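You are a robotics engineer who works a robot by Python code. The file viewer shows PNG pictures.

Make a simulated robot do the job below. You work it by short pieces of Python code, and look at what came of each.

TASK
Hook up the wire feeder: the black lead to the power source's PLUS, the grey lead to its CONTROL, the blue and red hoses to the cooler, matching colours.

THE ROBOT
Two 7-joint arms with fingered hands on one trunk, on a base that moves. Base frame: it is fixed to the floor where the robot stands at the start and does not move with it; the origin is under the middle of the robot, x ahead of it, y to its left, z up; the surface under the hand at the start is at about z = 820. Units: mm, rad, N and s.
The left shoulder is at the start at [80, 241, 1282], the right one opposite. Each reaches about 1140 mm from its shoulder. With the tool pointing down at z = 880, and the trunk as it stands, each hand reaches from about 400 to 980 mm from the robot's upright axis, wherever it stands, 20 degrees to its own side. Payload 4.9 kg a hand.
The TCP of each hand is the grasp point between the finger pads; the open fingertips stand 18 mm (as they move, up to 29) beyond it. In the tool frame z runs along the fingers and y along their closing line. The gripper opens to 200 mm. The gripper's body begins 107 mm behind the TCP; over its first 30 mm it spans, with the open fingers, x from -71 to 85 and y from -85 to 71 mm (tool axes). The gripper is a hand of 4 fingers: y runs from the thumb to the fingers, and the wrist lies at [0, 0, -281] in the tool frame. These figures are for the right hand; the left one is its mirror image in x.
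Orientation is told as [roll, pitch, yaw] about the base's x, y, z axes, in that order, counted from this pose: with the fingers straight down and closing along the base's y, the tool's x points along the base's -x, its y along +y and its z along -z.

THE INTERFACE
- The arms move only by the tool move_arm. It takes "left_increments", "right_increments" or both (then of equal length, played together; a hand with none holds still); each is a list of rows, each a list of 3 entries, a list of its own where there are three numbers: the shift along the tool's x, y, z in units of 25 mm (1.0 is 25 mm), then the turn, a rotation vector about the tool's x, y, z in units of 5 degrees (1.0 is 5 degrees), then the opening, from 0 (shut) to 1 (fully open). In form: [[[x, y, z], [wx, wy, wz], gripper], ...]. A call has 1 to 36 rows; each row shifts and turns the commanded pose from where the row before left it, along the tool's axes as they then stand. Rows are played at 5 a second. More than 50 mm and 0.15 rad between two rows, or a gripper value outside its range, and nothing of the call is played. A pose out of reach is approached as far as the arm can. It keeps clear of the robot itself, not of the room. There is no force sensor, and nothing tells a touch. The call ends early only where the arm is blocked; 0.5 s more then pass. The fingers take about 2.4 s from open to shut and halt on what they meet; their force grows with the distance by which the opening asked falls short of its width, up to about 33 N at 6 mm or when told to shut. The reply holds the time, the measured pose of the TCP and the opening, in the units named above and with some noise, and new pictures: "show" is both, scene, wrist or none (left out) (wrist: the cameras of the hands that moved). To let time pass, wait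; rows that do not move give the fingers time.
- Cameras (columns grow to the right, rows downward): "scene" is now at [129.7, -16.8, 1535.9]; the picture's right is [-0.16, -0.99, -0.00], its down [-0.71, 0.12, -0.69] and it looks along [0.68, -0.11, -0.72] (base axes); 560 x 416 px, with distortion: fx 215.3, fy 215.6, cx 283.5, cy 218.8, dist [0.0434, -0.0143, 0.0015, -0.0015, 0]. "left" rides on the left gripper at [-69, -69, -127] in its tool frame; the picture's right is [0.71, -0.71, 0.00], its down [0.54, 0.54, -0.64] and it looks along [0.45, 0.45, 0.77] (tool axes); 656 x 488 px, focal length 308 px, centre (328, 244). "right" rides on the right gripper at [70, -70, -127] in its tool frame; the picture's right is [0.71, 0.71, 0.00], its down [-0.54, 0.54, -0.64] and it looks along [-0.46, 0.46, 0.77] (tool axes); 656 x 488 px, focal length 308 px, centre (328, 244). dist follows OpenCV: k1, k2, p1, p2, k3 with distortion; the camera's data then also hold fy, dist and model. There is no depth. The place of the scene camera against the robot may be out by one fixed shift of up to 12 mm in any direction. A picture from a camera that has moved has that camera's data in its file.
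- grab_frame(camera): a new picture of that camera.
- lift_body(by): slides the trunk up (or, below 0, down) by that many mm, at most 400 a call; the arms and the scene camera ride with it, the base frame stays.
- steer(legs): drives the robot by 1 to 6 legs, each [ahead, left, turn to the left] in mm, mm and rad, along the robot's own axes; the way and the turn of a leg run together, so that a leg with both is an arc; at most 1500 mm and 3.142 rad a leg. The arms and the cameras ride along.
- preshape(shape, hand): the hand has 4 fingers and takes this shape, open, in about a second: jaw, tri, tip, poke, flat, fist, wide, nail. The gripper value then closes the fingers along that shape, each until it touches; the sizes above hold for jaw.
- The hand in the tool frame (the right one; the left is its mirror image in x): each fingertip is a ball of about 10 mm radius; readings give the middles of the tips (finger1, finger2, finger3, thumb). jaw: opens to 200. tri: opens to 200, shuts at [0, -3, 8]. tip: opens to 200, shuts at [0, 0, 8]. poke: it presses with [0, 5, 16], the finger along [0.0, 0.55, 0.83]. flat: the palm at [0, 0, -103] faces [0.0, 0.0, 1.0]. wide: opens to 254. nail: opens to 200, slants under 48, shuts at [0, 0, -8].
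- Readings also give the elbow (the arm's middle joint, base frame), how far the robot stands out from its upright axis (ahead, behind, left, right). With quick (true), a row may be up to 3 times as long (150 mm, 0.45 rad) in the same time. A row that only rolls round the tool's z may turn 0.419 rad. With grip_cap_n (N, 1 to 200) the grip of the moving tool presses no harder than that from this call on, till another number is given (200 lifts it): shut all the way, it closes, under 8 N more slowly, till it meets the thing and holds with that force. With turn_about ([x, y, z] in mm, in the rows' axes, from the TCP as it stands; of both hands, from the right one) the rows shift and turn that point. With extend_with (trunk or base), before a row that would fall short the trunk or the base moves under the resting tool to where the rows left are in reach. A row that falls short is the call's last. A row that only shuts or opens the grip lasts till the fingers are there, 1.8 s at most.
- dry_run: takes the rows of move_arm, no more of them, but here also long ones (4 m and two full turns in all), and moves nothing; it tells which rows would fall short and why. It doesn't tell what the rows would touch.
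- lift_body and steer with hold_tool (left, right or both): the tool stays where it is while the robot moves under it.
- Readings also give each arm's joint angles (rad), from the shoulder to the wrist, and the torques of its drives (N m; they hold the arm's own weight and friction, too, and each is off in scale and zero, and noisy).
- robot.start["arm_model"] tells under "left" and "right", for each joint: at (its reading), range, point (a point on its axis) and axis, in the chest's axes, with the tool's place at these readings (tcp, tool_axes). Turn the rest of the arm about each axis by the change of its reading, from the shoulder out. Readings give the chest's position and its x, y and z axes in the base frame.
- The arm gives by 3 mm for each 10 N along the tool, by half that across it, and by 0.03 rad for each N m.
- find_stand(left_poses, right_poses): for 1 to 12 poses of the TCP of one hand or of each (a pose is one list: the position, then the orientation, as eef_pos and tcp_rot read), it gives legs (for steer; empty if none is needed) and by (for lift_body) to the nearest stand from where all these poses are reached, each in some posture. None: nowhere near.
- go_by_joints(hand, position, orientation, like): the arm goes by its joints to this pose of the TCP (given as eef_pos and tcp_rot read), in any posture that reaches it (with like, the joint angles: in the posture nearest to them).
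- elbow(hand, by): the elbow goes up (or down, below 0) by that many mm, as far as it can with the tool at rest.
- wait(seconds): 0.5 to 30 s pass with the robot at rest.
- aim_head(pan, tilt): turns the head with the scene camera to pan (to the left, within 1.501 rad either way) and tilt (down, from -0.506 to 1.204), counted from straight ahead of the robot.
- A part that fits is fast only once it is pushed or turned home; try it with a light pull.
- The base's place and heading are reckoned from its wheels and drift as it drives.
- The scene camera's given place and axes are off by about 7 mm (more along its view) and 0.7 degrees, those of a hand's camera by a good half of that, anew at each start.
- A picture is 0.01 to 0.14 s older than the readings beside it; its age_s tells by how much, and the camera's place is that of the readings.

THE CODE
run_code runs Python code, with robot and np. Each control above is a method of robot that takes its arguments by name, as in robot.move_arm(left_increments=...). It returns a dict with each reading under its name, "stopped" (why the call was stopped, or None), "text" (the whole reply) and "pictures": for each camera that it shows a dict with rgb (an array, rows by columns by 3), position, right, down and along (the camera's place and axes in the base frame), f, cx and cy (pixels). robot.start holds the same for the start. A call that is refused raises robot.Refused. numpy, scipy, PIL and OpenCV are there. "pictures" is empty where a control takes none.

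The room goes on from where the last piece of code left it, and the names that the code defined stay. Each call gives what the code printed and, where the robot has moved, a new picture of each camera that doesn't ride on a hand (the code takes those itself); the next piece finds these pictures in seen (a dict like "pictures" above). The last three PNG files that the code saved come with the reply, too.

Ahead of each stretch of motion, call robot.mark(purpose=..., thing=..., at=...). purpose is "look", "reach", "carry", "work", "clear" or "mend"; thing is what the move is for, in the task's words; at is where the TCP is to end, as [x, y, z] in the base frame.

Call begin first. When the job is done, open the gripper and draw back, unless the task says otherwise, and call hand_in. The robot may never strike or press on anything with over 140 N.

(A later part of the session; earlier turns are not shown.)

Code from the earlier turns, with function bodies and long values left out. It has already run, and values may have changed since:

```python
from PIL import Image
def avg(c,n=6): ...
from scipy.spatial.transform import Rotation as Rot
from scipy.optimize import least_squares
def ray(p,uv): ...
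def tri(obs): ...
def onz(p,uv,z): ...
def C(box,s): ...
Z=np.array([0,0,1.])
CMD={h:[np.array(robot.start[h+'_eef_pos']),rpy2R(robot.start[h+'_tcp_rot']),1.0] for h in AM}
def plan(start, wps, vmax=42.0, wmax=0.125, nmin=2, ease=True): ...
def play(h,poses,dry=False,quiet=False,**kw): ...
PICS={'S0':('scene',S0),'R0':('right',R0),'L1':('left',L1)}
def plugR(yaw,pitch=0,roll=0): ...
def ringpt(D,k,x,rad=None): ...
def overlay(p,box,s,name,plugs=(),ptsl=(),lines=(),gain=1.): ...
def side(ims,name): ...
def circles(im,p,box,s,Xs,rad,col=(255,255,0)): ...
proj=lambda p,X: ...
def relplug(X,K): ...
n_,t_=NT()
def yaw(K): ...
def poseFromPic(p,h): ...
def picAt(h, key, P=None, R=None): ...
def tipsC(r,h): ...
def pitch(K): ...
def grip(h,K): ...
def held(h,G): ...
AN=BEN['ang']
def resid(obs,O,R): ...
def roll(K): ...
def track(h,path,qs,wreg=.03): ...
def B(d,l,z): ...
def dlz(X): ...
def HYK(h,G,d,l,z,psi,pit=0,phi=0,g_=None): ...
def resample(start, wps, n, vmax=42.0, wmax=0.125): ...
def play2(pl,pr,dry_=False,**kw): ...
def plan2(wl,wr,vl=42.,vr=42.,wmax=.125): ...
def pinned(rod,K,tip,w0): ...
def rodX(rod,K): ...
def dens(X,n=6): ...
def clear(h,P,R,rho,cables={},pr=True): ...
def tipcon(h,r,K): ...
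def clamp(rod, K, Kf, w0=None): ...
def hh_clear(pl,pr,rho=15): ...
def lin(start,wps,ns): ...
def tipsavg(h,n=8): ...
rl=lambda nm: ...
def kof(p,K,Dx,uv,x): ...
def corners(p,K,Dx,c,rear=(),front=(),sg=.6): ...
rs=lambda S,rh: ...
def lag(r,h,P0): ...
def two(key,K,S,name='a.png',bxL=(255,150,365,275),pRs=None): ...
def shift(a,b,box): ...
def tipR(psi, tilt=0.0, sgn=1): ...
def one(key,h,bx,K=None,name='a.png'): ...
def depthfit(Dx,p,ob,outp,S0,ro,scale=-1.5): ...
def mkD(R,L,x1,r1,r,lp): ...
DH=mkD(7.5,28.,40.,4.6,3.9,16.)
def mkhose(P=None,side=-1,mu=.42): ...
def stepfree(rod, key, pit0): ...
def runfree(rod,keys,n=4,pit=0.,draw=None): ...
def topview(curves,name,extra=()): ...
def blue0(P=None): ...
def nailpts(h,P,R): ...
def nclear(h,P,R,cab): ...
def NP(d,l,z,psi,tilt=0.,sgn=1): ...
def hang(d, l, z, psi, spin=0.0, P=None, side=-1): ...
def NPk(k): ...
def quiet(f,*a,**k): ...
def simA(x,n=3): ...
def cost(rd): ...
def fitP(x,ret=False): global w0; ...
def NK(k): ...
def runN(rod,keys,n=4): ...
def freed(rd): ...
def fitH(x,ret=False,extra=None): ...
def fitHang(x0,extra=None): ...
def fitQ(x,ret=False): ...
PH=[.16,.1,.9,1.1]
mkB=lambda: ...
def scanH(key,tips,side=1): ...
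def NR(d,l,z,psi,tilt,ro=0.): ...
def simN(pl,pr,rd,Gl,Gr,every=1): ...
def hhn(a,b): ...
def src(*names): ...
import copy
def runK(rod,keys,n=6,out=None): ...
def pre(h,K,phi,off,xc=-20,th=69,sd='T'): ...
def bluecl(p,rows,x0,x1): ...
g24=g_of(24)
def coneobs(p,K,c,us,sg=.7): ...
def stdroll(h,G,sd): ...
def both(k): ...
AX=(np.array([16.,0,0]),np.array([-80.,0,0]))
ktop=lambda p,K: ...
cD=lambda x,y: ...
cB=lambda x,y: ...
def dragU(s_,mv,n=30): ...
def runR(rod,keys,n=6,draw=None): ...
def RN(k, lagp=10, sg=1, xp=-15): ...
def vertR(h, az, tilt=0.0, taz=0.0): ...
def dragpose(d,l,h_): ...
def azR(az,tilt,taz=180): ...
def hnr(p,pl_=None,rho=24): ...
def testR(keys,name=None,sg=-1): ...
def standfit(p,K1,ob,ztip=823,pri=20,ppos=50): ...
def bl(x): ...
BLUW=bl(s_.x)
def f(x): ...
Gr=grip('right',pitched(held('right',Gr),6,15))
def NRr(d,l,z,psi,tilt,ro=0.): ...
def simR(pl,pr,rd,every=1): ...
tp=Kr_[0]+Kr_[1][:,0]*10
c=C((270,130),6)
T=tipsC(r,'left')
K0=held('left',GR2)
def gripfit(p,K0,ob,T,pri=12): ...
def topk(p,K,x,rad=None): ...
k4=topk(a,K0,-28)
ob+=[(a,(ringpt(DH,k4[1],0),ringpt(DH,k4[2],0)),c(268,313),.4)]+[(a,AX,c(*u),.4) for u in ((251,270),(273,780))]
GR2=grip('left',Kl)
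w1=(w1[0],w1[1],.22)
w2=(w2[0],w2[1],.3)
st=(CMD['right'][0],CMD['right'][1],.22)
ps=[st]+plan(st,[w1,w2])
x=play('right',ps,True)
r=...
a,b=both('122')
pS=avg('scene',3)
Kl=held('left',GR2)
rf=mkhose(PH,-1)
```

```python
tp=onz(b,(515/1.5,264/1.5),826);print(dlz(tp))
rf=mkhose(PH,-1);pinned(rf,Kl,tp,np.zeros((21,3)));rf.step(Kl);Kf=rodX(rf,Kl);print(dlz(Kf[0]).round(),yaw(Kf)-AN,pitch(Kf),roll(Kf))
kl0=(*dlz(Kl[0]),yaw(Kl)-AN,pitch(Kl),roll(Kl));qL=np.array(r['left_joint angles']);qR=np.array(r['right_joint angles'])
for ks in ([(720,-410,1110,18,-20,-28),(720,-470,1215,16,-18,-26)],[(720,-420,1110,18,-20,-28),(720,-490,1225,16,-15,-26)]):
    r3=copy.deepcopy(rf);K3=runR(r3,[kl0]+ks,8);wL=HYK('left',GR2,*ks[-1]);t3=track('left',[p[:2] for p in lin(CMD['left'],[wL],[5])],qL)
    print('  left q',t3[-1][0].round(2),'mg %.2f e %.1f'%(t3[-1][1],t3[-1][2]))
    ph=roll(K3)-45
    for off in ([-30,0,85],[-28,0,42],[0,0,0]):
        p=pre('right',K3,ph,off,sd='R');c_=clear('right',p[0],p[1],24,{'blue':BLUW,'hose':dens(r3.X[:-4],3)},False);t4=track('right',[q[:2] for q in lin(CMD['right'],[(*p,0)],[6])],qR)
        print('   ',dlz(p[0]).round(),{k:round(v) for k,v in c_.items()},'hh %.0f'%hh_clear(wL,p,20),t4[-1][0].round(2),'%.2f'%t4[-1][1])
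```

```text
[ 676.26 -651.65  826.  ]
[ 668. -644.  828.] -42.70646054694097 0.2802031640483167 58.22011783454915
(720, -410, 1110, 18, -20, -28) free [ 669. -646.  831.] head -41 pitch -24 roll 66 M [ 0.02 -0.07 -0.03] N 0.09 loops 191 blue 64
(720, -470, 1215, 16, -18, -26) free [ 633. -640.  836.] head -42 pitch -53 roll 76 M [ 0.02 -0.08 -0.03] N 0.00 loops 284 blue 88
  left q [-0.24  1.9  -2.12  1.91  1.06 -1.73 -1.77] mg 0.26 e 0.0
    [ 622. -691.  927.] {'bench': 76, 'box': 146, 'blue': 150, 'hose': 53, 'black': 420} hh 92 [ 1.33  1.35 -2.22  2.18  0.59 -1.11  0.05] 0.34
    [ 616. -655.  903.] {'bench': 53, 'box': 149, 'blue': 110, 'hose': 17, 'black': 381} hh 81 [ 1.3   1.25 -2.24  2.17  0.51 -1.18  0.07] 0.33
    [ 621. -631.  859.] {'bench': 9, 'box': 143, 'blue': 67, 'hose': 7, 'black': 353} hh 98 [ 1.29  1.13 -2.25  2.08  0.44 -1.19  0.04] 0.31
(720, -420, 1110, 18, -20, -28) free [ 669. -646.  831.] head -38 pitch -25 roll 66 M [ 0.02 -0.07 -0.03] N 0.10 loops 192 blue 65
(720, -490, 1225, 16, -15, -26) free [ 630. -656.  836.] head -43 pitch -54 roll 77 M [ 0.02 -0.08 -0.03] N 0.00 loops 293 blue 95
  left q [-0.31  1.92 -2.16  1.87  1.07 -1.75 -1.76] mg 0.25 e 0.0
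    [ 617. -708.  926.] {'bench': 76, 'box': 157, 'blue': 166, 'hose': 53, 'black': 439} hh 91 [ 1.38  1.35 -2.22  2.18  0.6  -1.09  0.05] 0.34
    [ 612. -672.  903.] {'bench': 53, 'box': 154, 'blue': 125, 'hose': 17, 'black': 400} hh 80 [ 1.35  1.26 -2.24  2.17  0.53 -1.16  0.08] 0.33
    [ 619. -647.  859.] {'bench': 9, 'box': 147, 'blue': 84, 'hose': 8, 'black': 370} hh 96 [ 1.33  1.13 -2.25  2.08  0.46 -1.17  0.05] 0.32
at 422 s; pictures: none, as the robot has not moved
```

```python
ks=[(720,-410,1110,18,-20,-28),(720,-470,1209,16,-18,-26)]
r3=copy.deepcopy(rf);K3=runR(r3,[kl0]+ks,8);ph=roll(K3)-45
wr_=(*pre('right',K3,ph,[-30,0,80],sd='R'),g24)
pl=plan(CMD['left'],[HYK('left',GR2,*k) for k in ks],26,.1);pr=plan(CMD['right'],[wr_],26,.11);print(len(pl),len(pr))
n=max(len(pl),len(pr),12);pl+=[pl[-1]]*(n-len(pl));pr=resample(CMD['right'],[wr_],n);pr=[(p[0],p[1],max(g24,1-(i+1)*.1)) for i,p in enumerate(pr)]
r3=copy.deepcopy(rf);ok=True
for p,q in zip(pl,pr):
    K=(p[0]+p[1]@GR2[0],p[1]@GR2[1]);r3.step(K);hs=dens(r3.X,3);rho=(q[2]*100+10)/2**.5
    c_=clear('right',q[0],q[1],rho,{'blue':BLUW,'hose':hs},False);hh=hh_clear(p,q,min(rho,40));ok&=hh>30 and c_['hose']>25
    print(dlz(K[0]).round(),dlz(q[0]).round(),{k:round(v) for k,v in c_.items() if k!='black'},'Lbox %.0f'%clear('left',p[0],p[1],12,{},False)['box'],'hh %.0f'%hh,dlz(r3.X[-1]).round())
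x=play2(pl,pr,True)
if ok and 'every row' in x['text']:
    robot.mark(purpose='reach',thing='red hose, cooler end',at=[float(v) for v in pre('right',K3,ph,[0,0,0],sd='R')[0]])
    r=play2(pl,pr,grip_cap_n=16)
```

```text
(720, -410, 1110, 18, -20, -28) free [ 669. -646.  831.] head -41 pitch -24 roll 66 M [ 0.02 -0.07 -0.03] N 0.09 loops 191 blue 64
(720, -470, 1209, 16, -18, -26) free [ 641. -643.  835.] head -40 pitch -51 roll 76 M [ 0.02 -0.08 -0.03] N 0.01 loops 283 blue 88
11 6
[ 712. -367. 1008.] [ 630. -690.  994.] {'bench': 154, 'box': 97, 'blue': 129, 'hose': 148} Lbox 100 hh 153 [ 676. -652.  828.]
[ 714. -374. 1028.] [ 630. -690.  988.] {'bench': 145, 'box': 102, 'blue': 133, 'hose': 139} Lbox 100 hh 145 [ 676. -652.  827.]
[ 716. -383. 1052.] [ 630. -689.  981.] {'bench': 136, 'box': 108, 'blue': 137, 'hose': 127} Lbox 102 hh 139 [ 677. -652.  826.]
[ 718. -393. 1075.] [ 630. -689.  974.] {'bench': 127, 'box': 114, 'blue': 141, 'hose': 115} Lbox 101 hh 133 [ 677. -652.  826.]
[ 719. -404. 1098.] [ 630. -689.  967.] {'bench': 119, 'box': 119, 'blue': 146, 'hose': 101} Lbox 102 hh 128 [ 677. -652.  826.]
[ 720. -415. 1121.] [ 630. -689.  960.] {'bench': 112, 'box': 123, 'blue': 152, 'hose': 89} Lbox 108 hh 119 [ 677. -652.  826.]
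[ 721. -427. 1143.] [ 630. -689.  953.] {'bench': 105, 'box': 128, 'blue': 155, 'hose': 77} Lbox 118 hh 107 [ 677. -652.  826.]
[ 721. -440. 1165.] [ 630. -688.  946.] {'bench': 99, 'box': 131, 'blue': 155, 'hose': 65} Lbox 131 hh 95 [ 677. -652.  826.]
[ 721. -454. 1186.] [ 630. -688.  939.] {'bench': 90, 'box': 134, 'blue': 151, 'hose': 53} Lbox 145 hh 84 [ 674. -651.  826.]
[ 720. -465. 1202.] [ 630. -688.  933.] {'bench': 82, 'box': 136, 'blue': 148, 'hose': 52} Lbox 156 hh 82 [ 654. -648.  826.]
[ 720. -470. 1209.] [ 630. -688.  927.] {'bench': 76, 'box': 138, 'blue': 145, 'hose': 49} Lbox 161 hh 85 [ 645. -648.  826.]
[ 720. -470. 1209.] [ 629. -688.  925.] {'bench': 73, 'box': 138, 'blue': 143, 'hose': 47} Lbox 161 hh 87 [ 641. -649.  826.]
12 ['every row is in reach']
left t 428.7 stopped None pos [ 784.4 -308.5 1221.2] err [-0.66 -0.66  0.46] rot err deg [-0.06  0.    0.44] w 8.4
  q [-0.248, 1.909, -2.124, 1.92, 1.068, -1.737, -1.749] elbow [610.9, -88.5, 1606.5] chest z 1477.3
  tips [[-14.4, 0.1, 7.5], [-0.1, 16.6, 8.4], [15.3, 0.3, 6.4], [0.1, -11.9, 8.3]]
right t 428.7 stopped None pos [ 766.5 -525.2  927.9] err [0.72 0.8  3.08] rot err deg [ 0.01  0.11 -0.06] w 48.4
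  q [1.3, 1.375, -2.241, 2.197, 0.545, -1.105, 0.073] elbow [525.3, -878.2, 1363.4] chest z 1477.3
  tips [[32.8, -0.6, 8.1], [0.1, 33.2, 7.7], [-33.1, 0.2, 8.6], [0.9, -34.4, 8.6]]
at 429 s; pictures: scene
```

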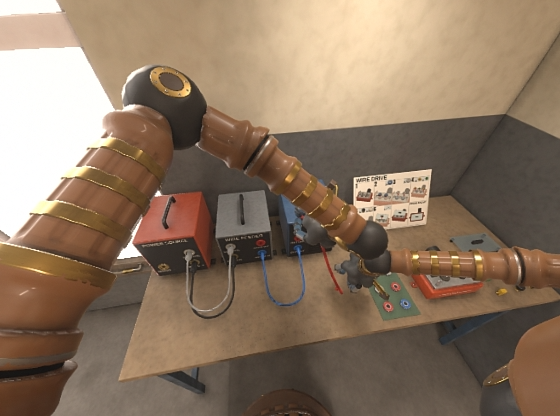

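```python
a,b=both('123');K3=rodX(r3,held('left',GR2))
side([overlay(a,(0,0,656,488),1.4,None,gain=1.2),overlay(b,(0,0,656,488),1.4,None,[(DH,*K3)],ptsl=r3.X[:-4],gain=1.2)],'a.png')
```

```text
left [-1.  -1.2 -0.1]
right [0.7 0.6 2.5]
at 432 s; pictures: a.png
```

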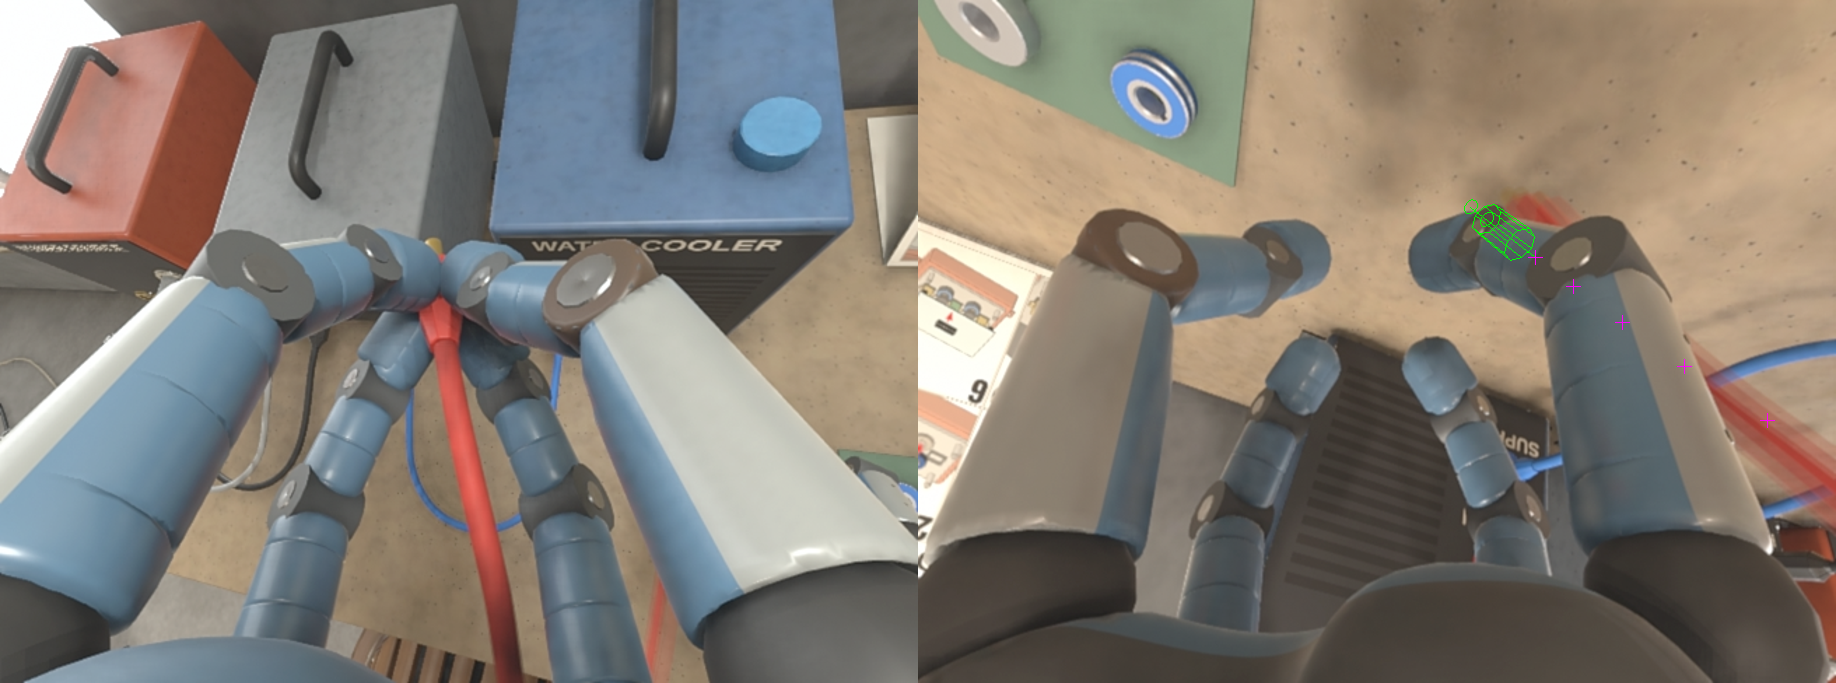

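```python
fr=[robot.grab_frame(camera='right')['pictures']['right'] for _ in range(4)]
fs=[robot.grab_frame(camera='scene')['pictures']['scene'] for _ in range(2)]
side([Image.fromarray(f['rgb']).crop((380,110,500,210)).resize((480,400),Image.BICUBIC) for f in fr],'a.png')
side([overlay(f,(300,220,390,320),9,None,ptsl=r3.X) for f in fs],'b.png')
```

```text
at 435 s; pictures: a.png, b.png
```

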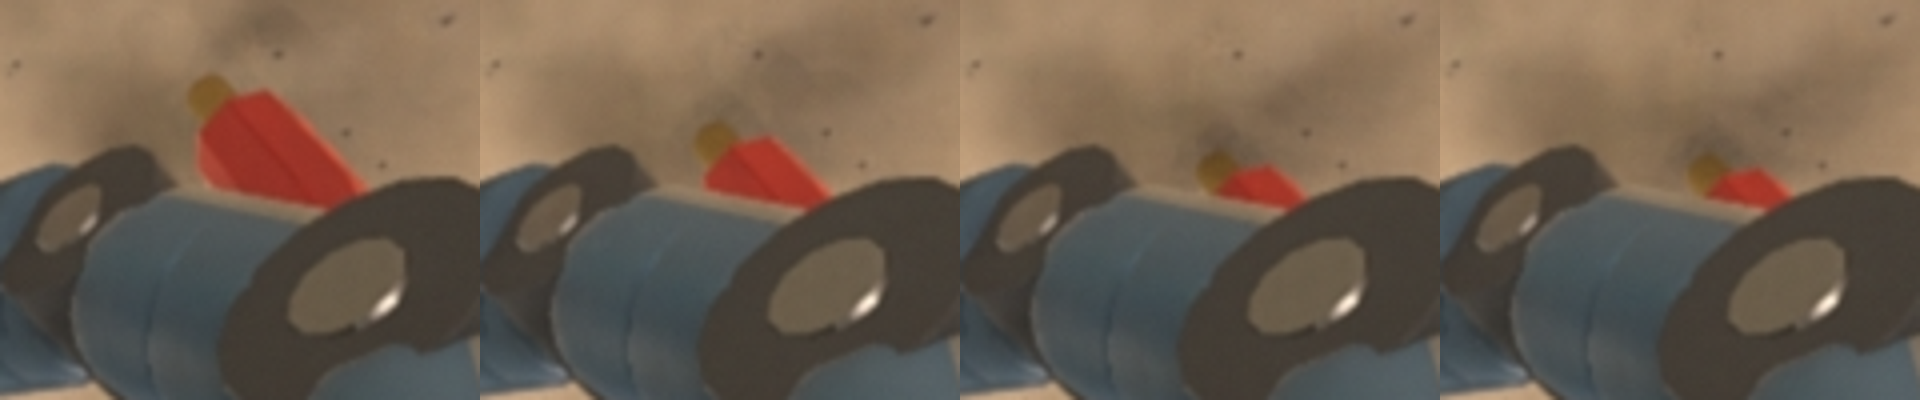

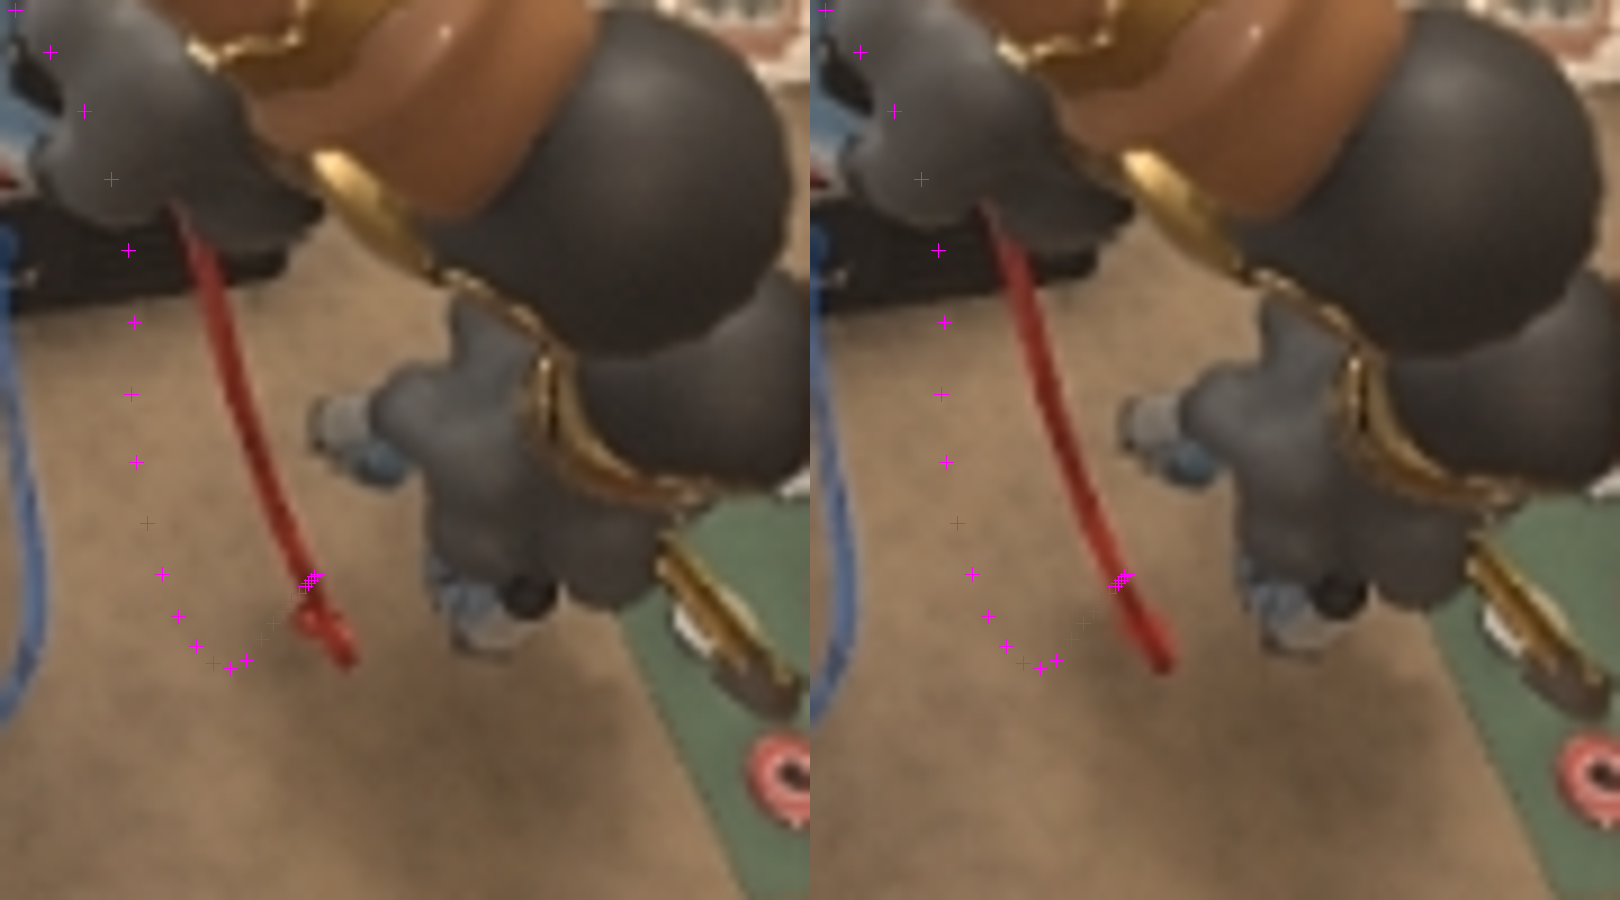

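```python
X,e=tri([(b,(440,145)),(fs[0],(334.2-2,288+.3))]);print(dlz(X),e)
# size of the plug in the right picture: 15 mm across
wpx=np.linalg.norm(np.array([268,90])-[198,160])/4;o,d=ray(b,(439,142));dist=308*15.4/wpx/(d@b['along']);print(wpx,dlz(o+d*dist))
for z in (824,834,844): print(dlz(onz(b,(440,145),z)))
overlay(b,(0,0,656,488),1.5,'a.png')
```

```text
[ 617.87 -628.13  830.51] [0.13812955825714573, 0.13812955825711756]
24.748737341529164 [ 606.5  -637.25  845.2 ]
[ 622.48 -624.95  824.  ]
[ 615.65 -629.84  834.  ]
[ 608.83 -634.72  844.  ]
at 435 s; pictures: a.png
```

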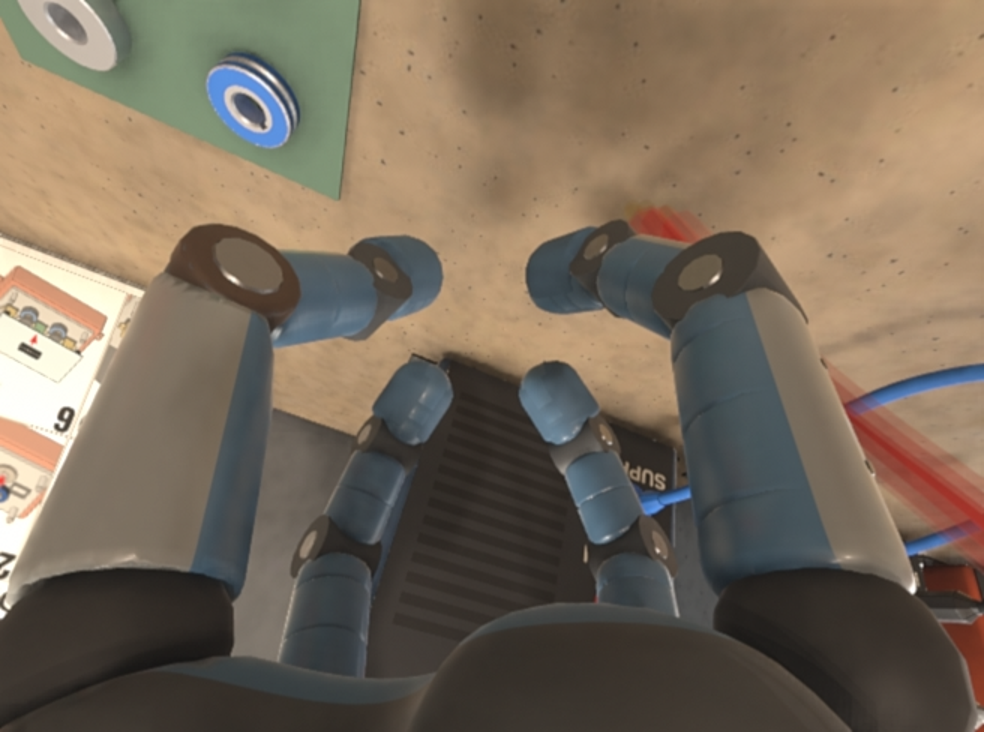

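```python
wL=(CMD['left'][0]-Z*14,CMD['left'][1],0.);Kl=(wL[0]+wL[1]@GR2[0],wL[1]@GR2[1])
r4=mkhose(PH,-1);pinned(r4,Kl,B(620,-627,826),r3.w);K4=rodX(r4,Kl);print(dlz(K4[0]).round(),yaw(K4)-AN,pitch(K4),roll(K4),r4.prev[1].sum())
K4=(B(620,-627,823.5)-plugR(yaw(K4),-57)[:,0]*16,plugR(yaw(K4),-57,roll(K4)));ph=roll(K4)-45
wr_=(*pre('right',K4,ph,[-48,0,58],sd='R'),g24);print(dlz(wr_[0]),dlz(CMD['right'][0]))
q=picAt('right','R123',*wr_[:2]);print([proj(q,K4[0]+K4[1][:,0]*x).round() for x in (16,0,-28,-40)])
print(clear('right',wr_[0],wr_[1],24,{'blue':BLUW,'hose':dens(r4.X,3)},False),hh_clear(wL,wr_,20))
pl,pr=plan2([wL],[wr_],4,14,.08);print(len(pl));x=play2(pl,pr,True)
if 'every row' in x['text']: r=play2(pl,pr)
```

```text
[ 614. -623.  835.] -35.0088108870645 -51.99730163431348 74.01232159316378 0.07831095739117
[ 598.82 -648.21  929.2 ] [ 629.49 -687.58  924.82]
[array([355., 149.]), array([364., 157.]), array([382., 173.]), array([391., 181.])]
{'bench': np.float64(80.80773315994008), 'box': np.float64(158.47442684582586), 'blue': np.float64(121.45158367465294), 'hose': np.float64(32.153899047742414), 'black': np.float64(382.7892214420209)} 66.42024696572079
6
6 ['every row is in reach']
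left t 440.8 stopped None pos [ 783.2 -308.3 1204.8] err [-1.86 -0.46 -1.94] rot err deg [ 0.24  0.03 -0.06] w 7.9
  q [-0.255, 1.881, -2.145, 1.915, 1.042, -1.733, -1.738] elbow [610.0, -88.9, 1595.9] chest z 1479.3
  tips [[-13.6, 0.2, 8.2], [0.4, 16.4, 7.9], [15.3, 0.3, 6.4], [0.1, -11.9, 8.3]]
right t 440.8 stopped None pos [ 729.8 -492.   931.9] err [2.83 2.63 2.7 ] rot err deg [-0.33 -0.28  0.24] w 47.6
  q [1.255, 1.407, -2.25, 2.241, 0.653, -1.079, 0.012] elbow [540.7, -872.7, 1381.1] chest z 1479.3
  tips [[32.8, -0.6, 8.1], [0.1, 33.2, 7.7], [-33.1, 0.2, 8.6], [0.9, -34.4, 8.6]]
at 441 s; pictures: scene
```

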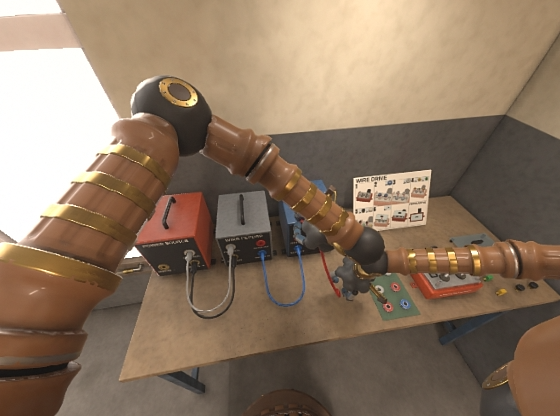

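```python
PICS['R124']=('right',avg('right',4));b=picAt('right','R124');print((poseFromPic(PICS['R124'][1],'right')[0]-CMD['right'][0])@np.c_[n_,t_,Z])
overlay(b,(0,0,656,488),1.5,'b.png',[(DH,*K4)],ptsl=r4.X[:-4])
uv=proj(b,K4[0]-K4[1][:,0]*15);bx=tuple(int(v) for v in np.r_[uv-[55,50],uv+[55,50]]);print(bx)
overlay(b,bx,10,'a.png',gain=1.5)
```

```text
[1.97 1.63 2.  ]
(318, 115, 428, 215)
at 443 s; pictures: b.png, a.png
```

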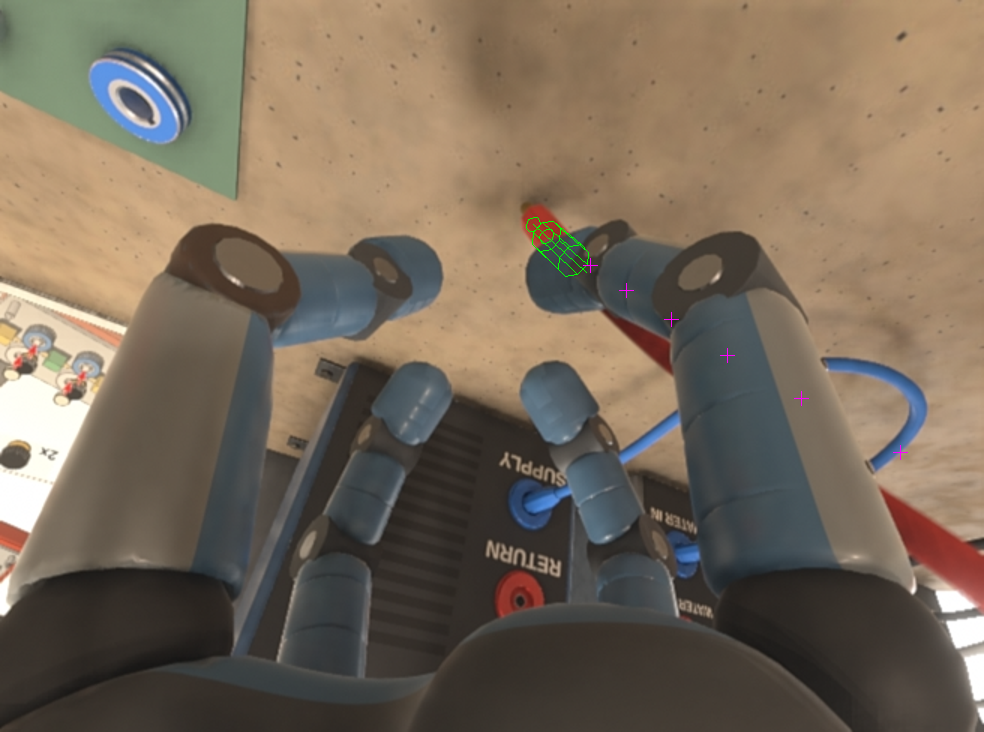

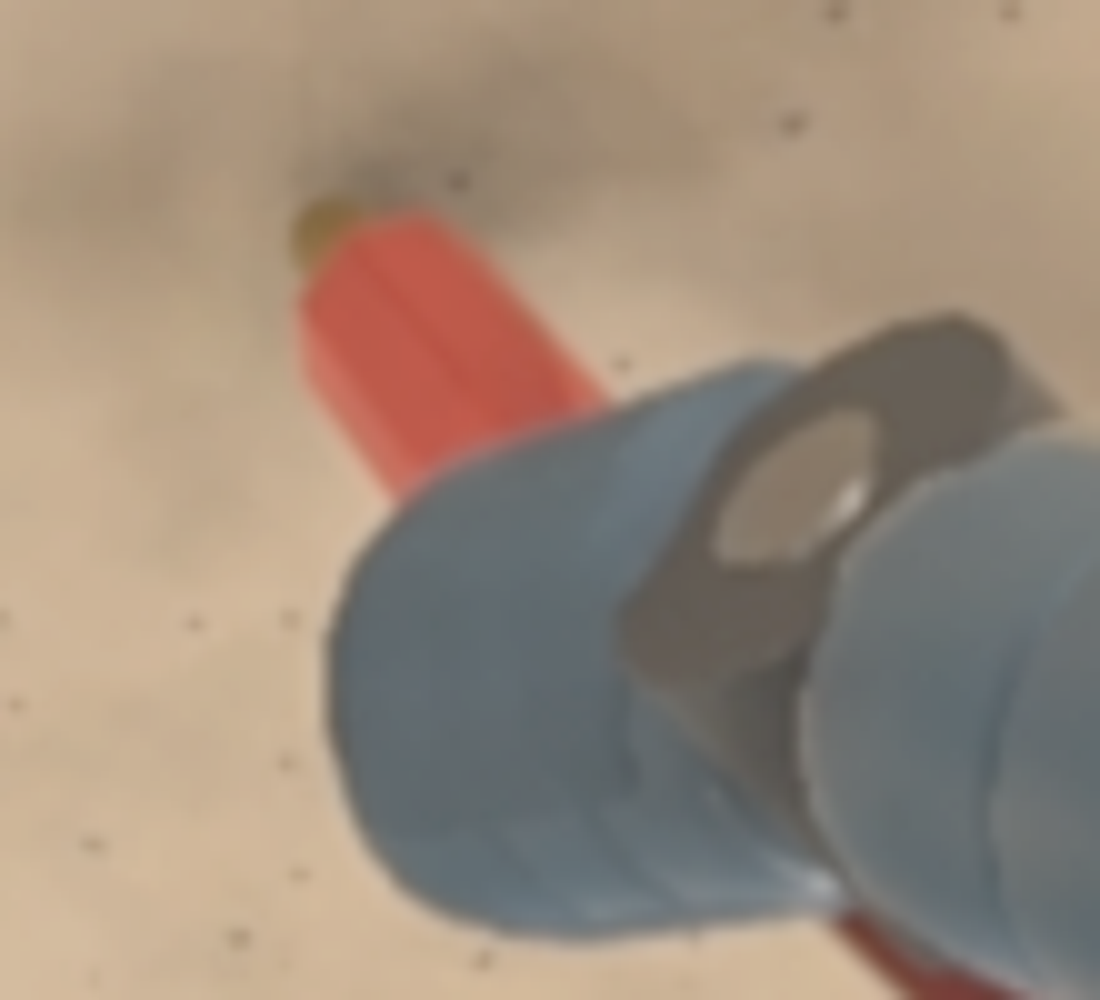

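```python
c=C(bx,10);pS=avg('scene',4);Kl=held('left',GR2)
tipX=onz(b,c(330,237),821.5);K1_=(tipX-plugR(yaw(K4)-10,-62)[:,0]*16,plugR(yaw(K4)-10,-62,roll(K4)))
best=None
for ro in (-15,0,15):
    Kx=(K1_[0],K1_[1]@Rot.from_euler('x',ro,degrees=True).as_matrix())
    ob=corners(b,Kx,DH,c,front=[(352,232),(425,213),(302,298),(302,362)],sg=.5)
    ks_=[kof(b,Kx,DH,c(*u),0) for u in [(352,232),(425,213),(302,298),(302,362)]]
    ob+=[(b,(ringpt(DH,k,0),ringpt(DH,k,-28)),c(*u),.35) for k,u in zip(ks_,[(470,395),(608,402),(420,480),(395,500)])]+[(b,np.array([15.5,0,0]),c(329,237),.4),(b,AX,(640/1.5,336/1.5),2.5)]
    Kt=standfit(b,Kx,ob,821.5);e=(resid(ob,Kt[0],Kt[1]*.985)**2).sum()
    if best is None or e<best[0]: best=(e,Kt)
Kr1=best[1];rdc=mkhose(PH,-1);clamp(rdc,Kl,Kr1,r4.w);print(rdc.M2.round(3),rdc.F2.round(3))
side([overlay(b,bx,6,None,[(DH,*Kr1)],gain=1.5),overlay(b,(330,100,656,488),1.8,None,ptsl=rdc.C),overlay(pS,(300,220,390,320),7,None,ptsl=rdc.C)],'a.png')
```

```text
19.3 [ 608.4 -631.3  835.3] head -29.4 pitch -62.8 roll 69.0
330.1 [ 606.6 -631.7  838.9] head -33.1 pitch -61.2 roll 78.3
339.9 [ 604.4 -632.2  841.6] head -33.7 pitch -62.2 roll 90.6
[ 0.   -0.    0.01] [ 0.01 -0.01 -0.  ]
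at 447 s; pictures: a.png
```

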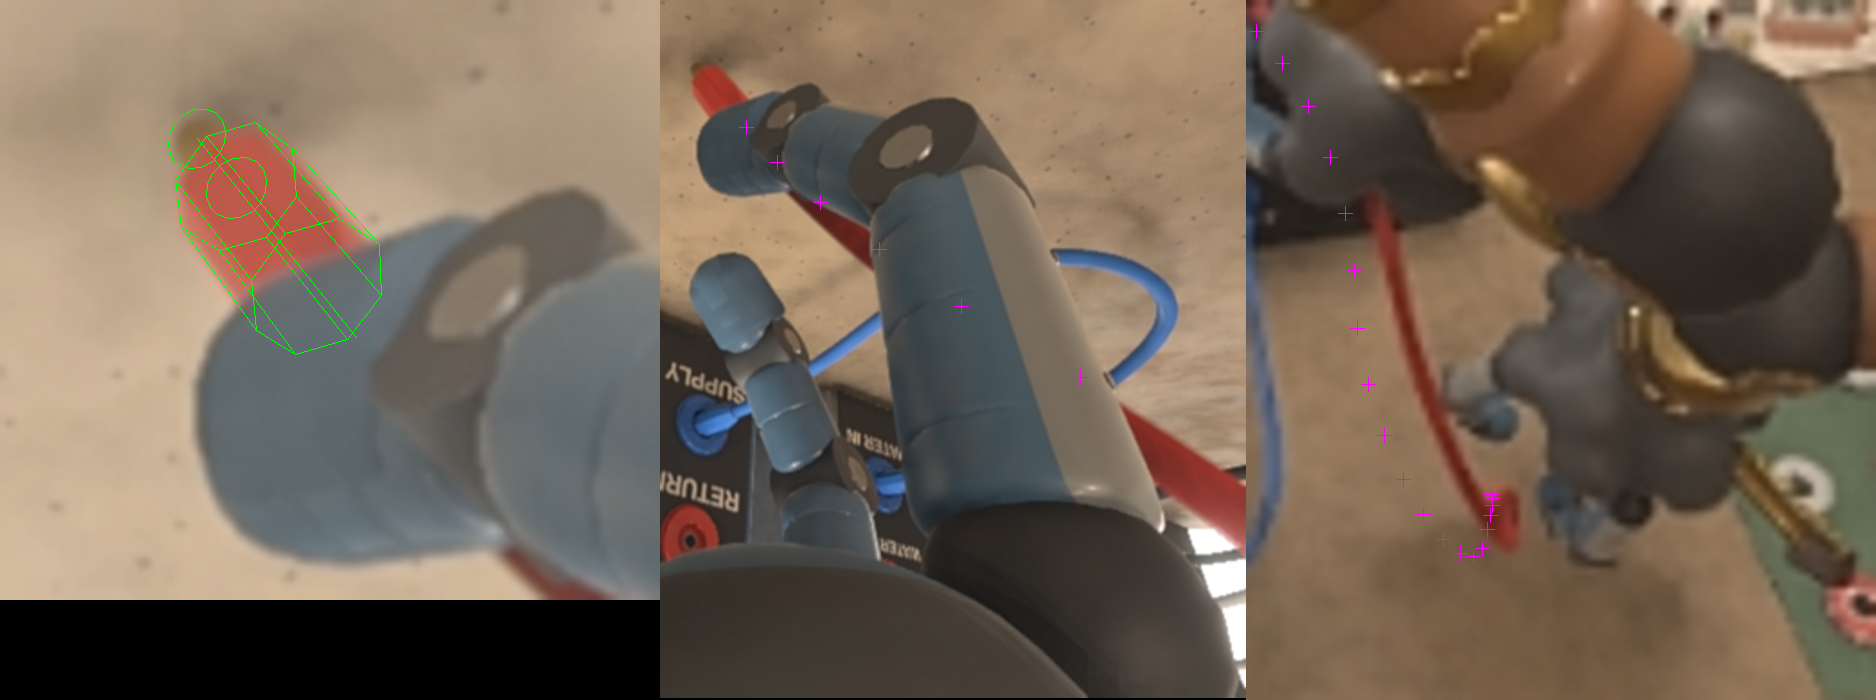

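```python
Kr1=(Kr1[0],plugR(AN-27,-62.5,71));ph=26;clamp(rdc,Kl,Kr1);hose=dens(rdc.C,4)
wps=[(*pre('right',Kr1,ph,[-32,0,30],sd='R'),g24),(*pre('right',Kr1,ph,[-20,0,2],sd='R'),g24)]
ps=plan(CMD['right'],wps,16,.1)
for p in ps+[(*pre('right',Kr1,ph,[0,0,0],sd='R'),g24)]:
    c_=clear('right',p[0],p[1],24,{'blue':BLUW,'hose':hose,'plug':np.array([Kr1[0]+Kr1[1][:,0]*x for x in range(-34,1,4)])},False);print(dlz(p[0]).round(),{k:round(v) for k,v in c_.items()},'hh %.0f'%hh_clear(CMD['left'],p,20))
x=play('right',ps,True)
if 'every row' in x['text']: r=play('right',ps)
```

```text
[ 599. -648.  925.] {'bench': 77, 'box': 156, 'blue': 120, 'hose': 13, 'plug': 37, 'black': 382} hh 68
[ 600. -647.  917.] {'bench': 71, 'box': 152, 'blue': 115, 'hose': 13, 'plug': 33, 'black': 381} hh 72
[ 601. -644.  903.] {'bench': 58, 'box': 148, 'blue': 107, 'hose': 11, 'plug': 23, 'black': 376} hh 76
[ 598. -637.  890.] {'bench': 45, 'box': 151, 'blue': 96, 'hose': 10, 'plug': 16, 'black': 368} hh 77
[ 594. -629.  883.] {'bench': 37, 'box': 155, 'blue': 87, 'hose': 14, 'plug': 18, 'black': 360} hh 76
[ 591. -625.  879.] {'bench': 34, 'box': 157, 'blue': 83, 'hose': 17, 'plug': 20, 'black': 356} hh 75
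[ 599. -628.  861.] {'bench': 16, 'box': 150, 'blue': 76, 'hose': 15, 'plug': 18, 'black': 356} hh 87
6 ['every row is in reach']
right t 451.3 stopped None pos [ 716.6 -474.   880.6] err [ 2.2  -0.27  1.15] rot err deg [ 0.09 -0.25  0.21] w 47.5
  q [1.171, 1.396, -2.314, 2.124, 0.764, -0.934, -0.188] elbow [566.0, -845.8, 1375.9] chest z 1479.3
  tips [[32.8, -0.6, 8.1], [0.1, 33.2, 7.7], [-33.1, 0.2, 8.6], [0.9, -34.4, 8.6]]
at 451 s; pictures: scene
```

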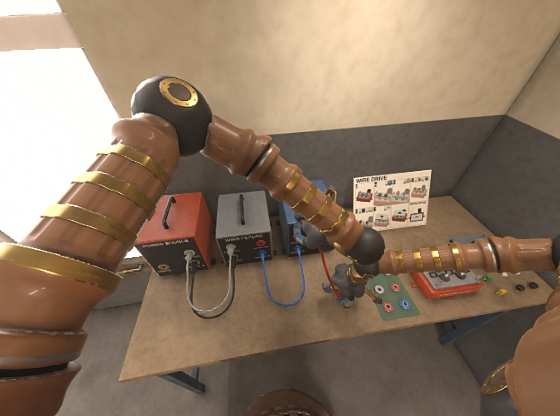

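```python
PICS['R125']=('right',avg('right',4));b0=b;b=picAt('right','R125');print((poseFromPic(PICS['R125'][1],'right')[0]-CMD['right'][0])@np.c_[n_,t_,Z])
bx=(255,120,405,280)
side([overlay(b,bx,6,None,gain=1.5),circles(overlay(b,bx,6,None,[(DH,*Kr1)],gain=1.5),b,bx,6,tipsC(r,'right'),10)],'a.png')
```

```text
[ 2.3  -0.24  2.64]
at 454 s; pictures: a.png
```

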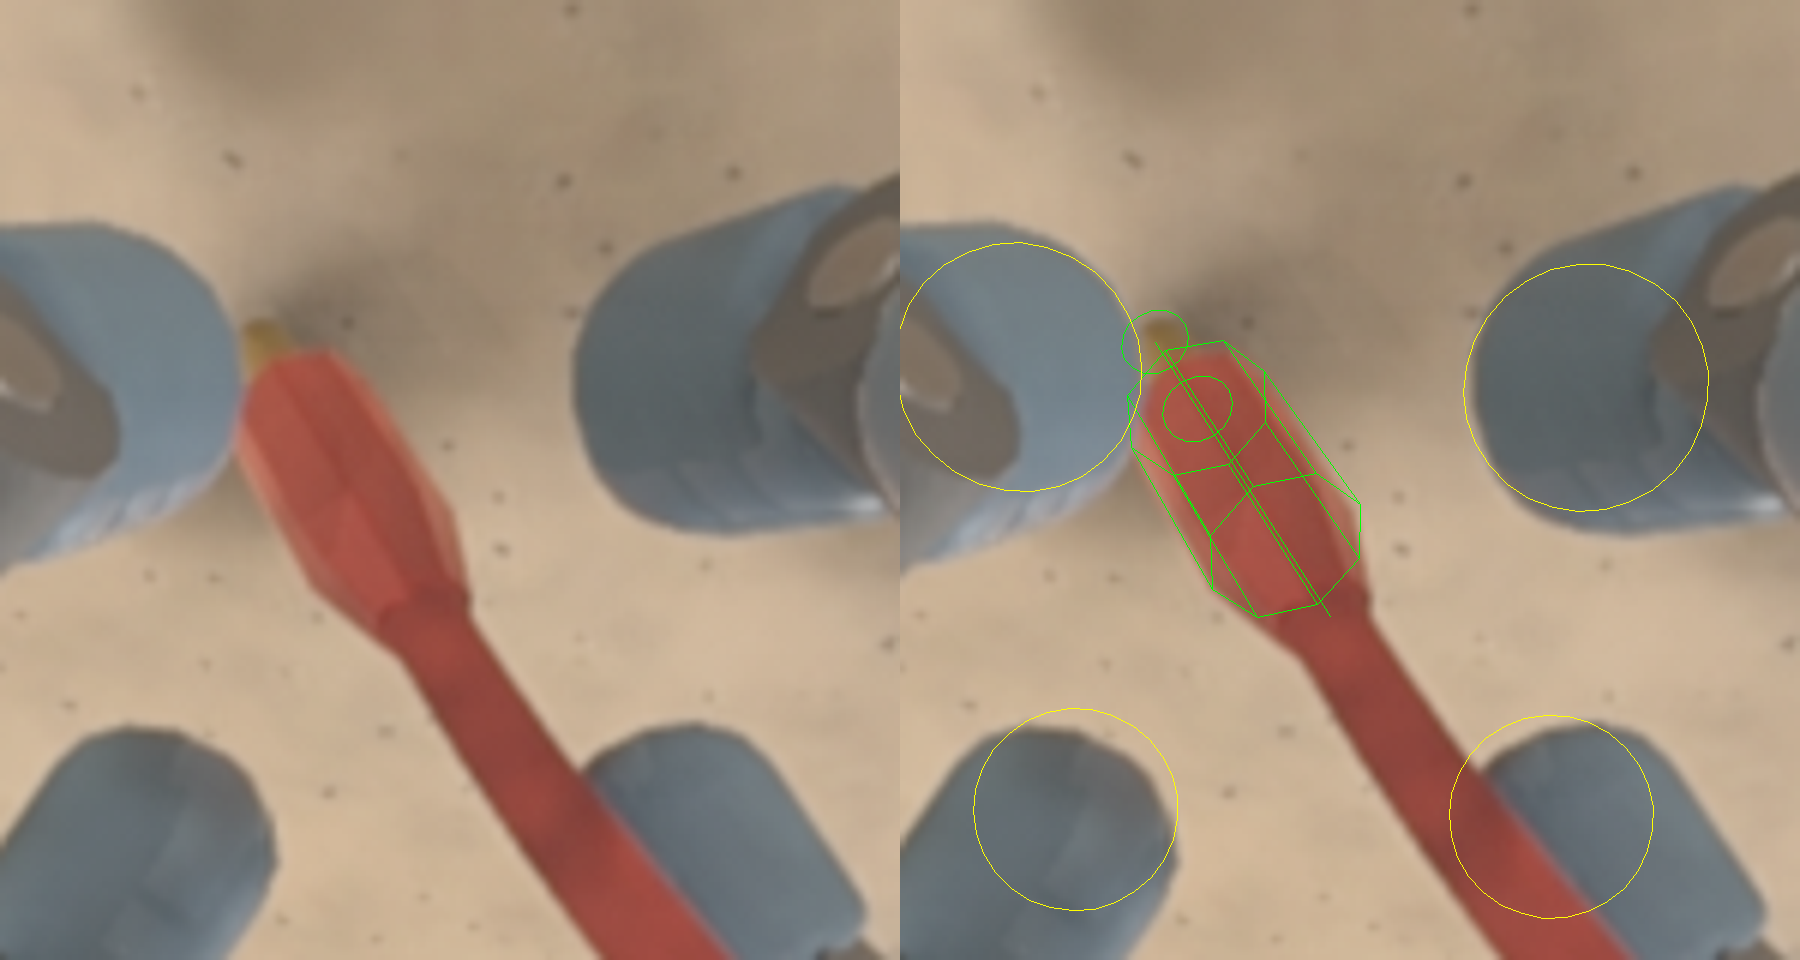

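```python
c=C(bx,6)
ob=corners(b,Kr1,DH,c,front=[(272,358),(330,348),(238,440)],rear=[(453,512),(312,582),(350,495)],sg=.6)
ob+=[(b,np.array([15.5,0,0]),c(260,345),.6),(b,np.array([-40.,0,0]),c(425,618),.6),(b,AX,c(455,668),.5)]
Kn_=standfit(b,Kr1,ob,820.7,pri=4,ppos=4);print(relplug(Kn_[0],(Kr1[0],plugR(yaw(Kr1),pitch(Kr1),ph))).round(1))
Kr1=Kn_;ph=roll(Kr1)-45
wg=(*pre('right',Kr1,ph,[0,0,0],sd='R'),g24);print(dlz(wg[0]),clear('right',wg[0],wg[1],24,{},False)['bench'])
r=play('right',plan(CMD['right'],[wg],9,.06))
```

```text
7.8 [ 610.  -630.   833.3] head -28.1 pitch -63.6 roll 71.7
[ 2.2  1.6 -1. ]
[ 600.69 -626.5   859.02] 14.25805358944433
right t 457.9 stopped None pos [ 726.6 -472.   861.2] err [2.76 1.07 2.18] rot err deg [ 0.12 -0.01  0.34] w 47.5
  q [1.154, 1.367, -2.314, 2.056, 0.798, -0.906, -0.202] elbow [572.1, -842.1, 1361.9] chest z 1479.3
  tips [[32.8, -0.6, 8.1], [0.1, 33.2, 7.7], [-33.1, 0.2, 8.6], [0.9, -34.4, 8.6]]
at 458 s; pictures: scene
```

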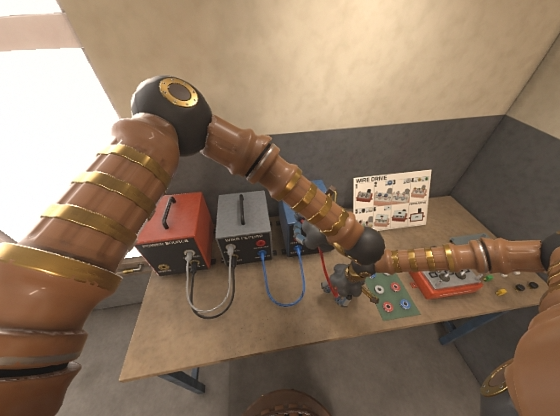

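```python
PICS['R126']=('right',avg('right',4));b=picAt('right','R126');print((poseFromPic(PICS['R126'][1],'right')[0]-CMD['right'][0])@np.c_[n_,t_,Z])
bx=(255,130,405,290)
side([overlay(b,bx,6,None,gain=1.5),circles(overlay(b,bx,6,None,[(DH,*Kr1)],gain=1.5),b,bx,6,tipsC(r,'right'),10)],'a.png');tipcon('right',r,Kr1)
```

```text
[ 2.3  -0.14  2.69]
  tips x [-28.1 -28.7 -11.1 -11. ] radial [31.8 32.  31.9 33.2]
at 460 s; pictures: a.png
```

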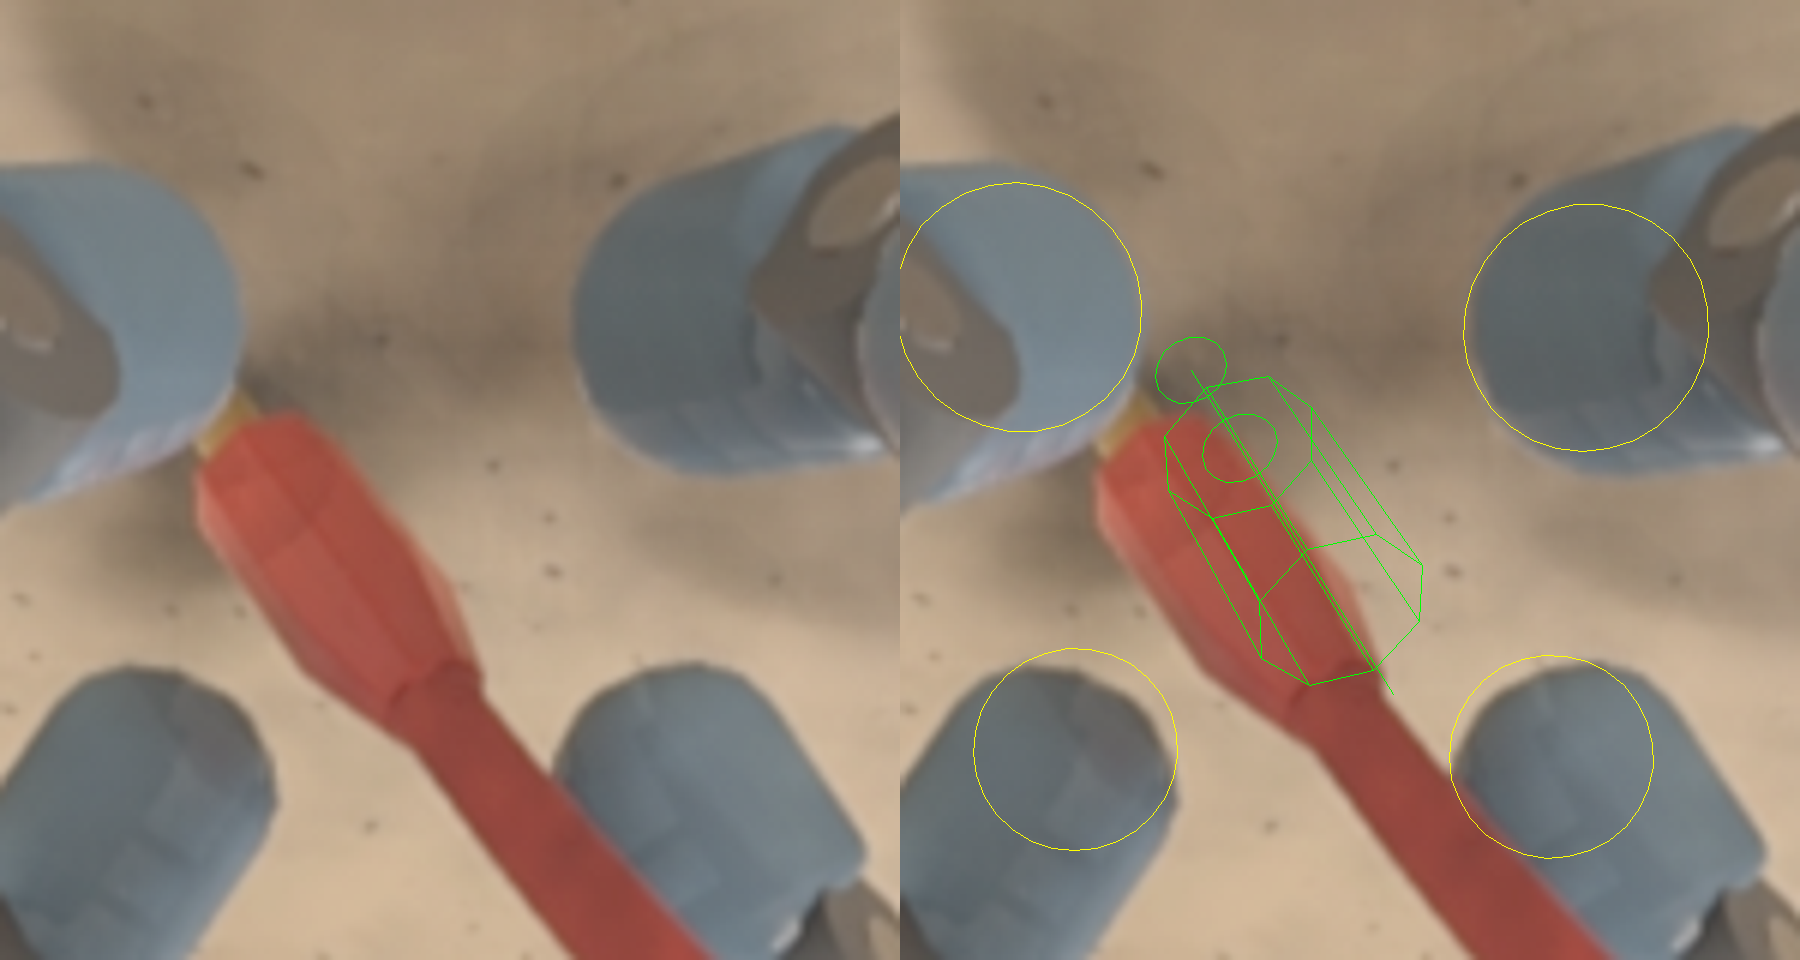

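```python
c=C(bx,6);Kx=(Kr1[0]+b['right']*-6.5+b['down']*3,Kr1[1])
ob=corners(b,Kx,DH,c,front=[(236,428),(298,412),(197,478),(197,520)],rear=[(452,585),(305,668)],sg=.6)
ob+=[(b,np.array([-40.,0,0]),c(435,700),.6),(b,AX,c(470,745),.5),(b,AX,c(222,425),.7)]
Kn_=standfit(b,Kx,ob,820.9,pri=6,ppos=6);print(relplug(Kn_[0],(Kr1[0],plugR(yaw(Kr1),pitch(Kr1),ph))).round(1));tipcon('right',r,Kn_)
Kl=held('left',GR2);clamp(rdc,Kl,Kn_);hose=dens(rdc.C,4);clear('right',*CMD['right'][:2],24,{'hose':hose})
pS=avg('scene',4)
side([overlay(b,bx,5,None,[(DH,*Kn_)],gain=1.5),overlay(b,(330,200,656,488),2.2,None,ptsl=rdc.C),overlay(pS,(300,220,380,320),7,None,ptsl=rdc.C)],'a.png')
```

```text
6.7 [ 618.9 -632.7  833.4] head -27.0 pitch -58.3 roll 76.4
[3.9 5.3 6.5]
  tips x [-35.5 -33.8 -12.9 -15.2] radial [37.  32.5 24.9 33.8]
{'bench': 14.3, 'box': 147.4, 'hose': 18.4, 'black': 354.7}
at 464 s; pictures: none, as the robot has not moved
```

```python
side([overlay(b,bx,4.5,None,[(DH,*Kn_)],gain=1.5),overlay(b,(330,200,656,488),2.1,None,ptsl=rdc.C),overlay(pS,(300,220,380,320),6.5,None,ptsl=rdc.C)],'c.png')
```

```text
at 464 s; pictures: c.png
```

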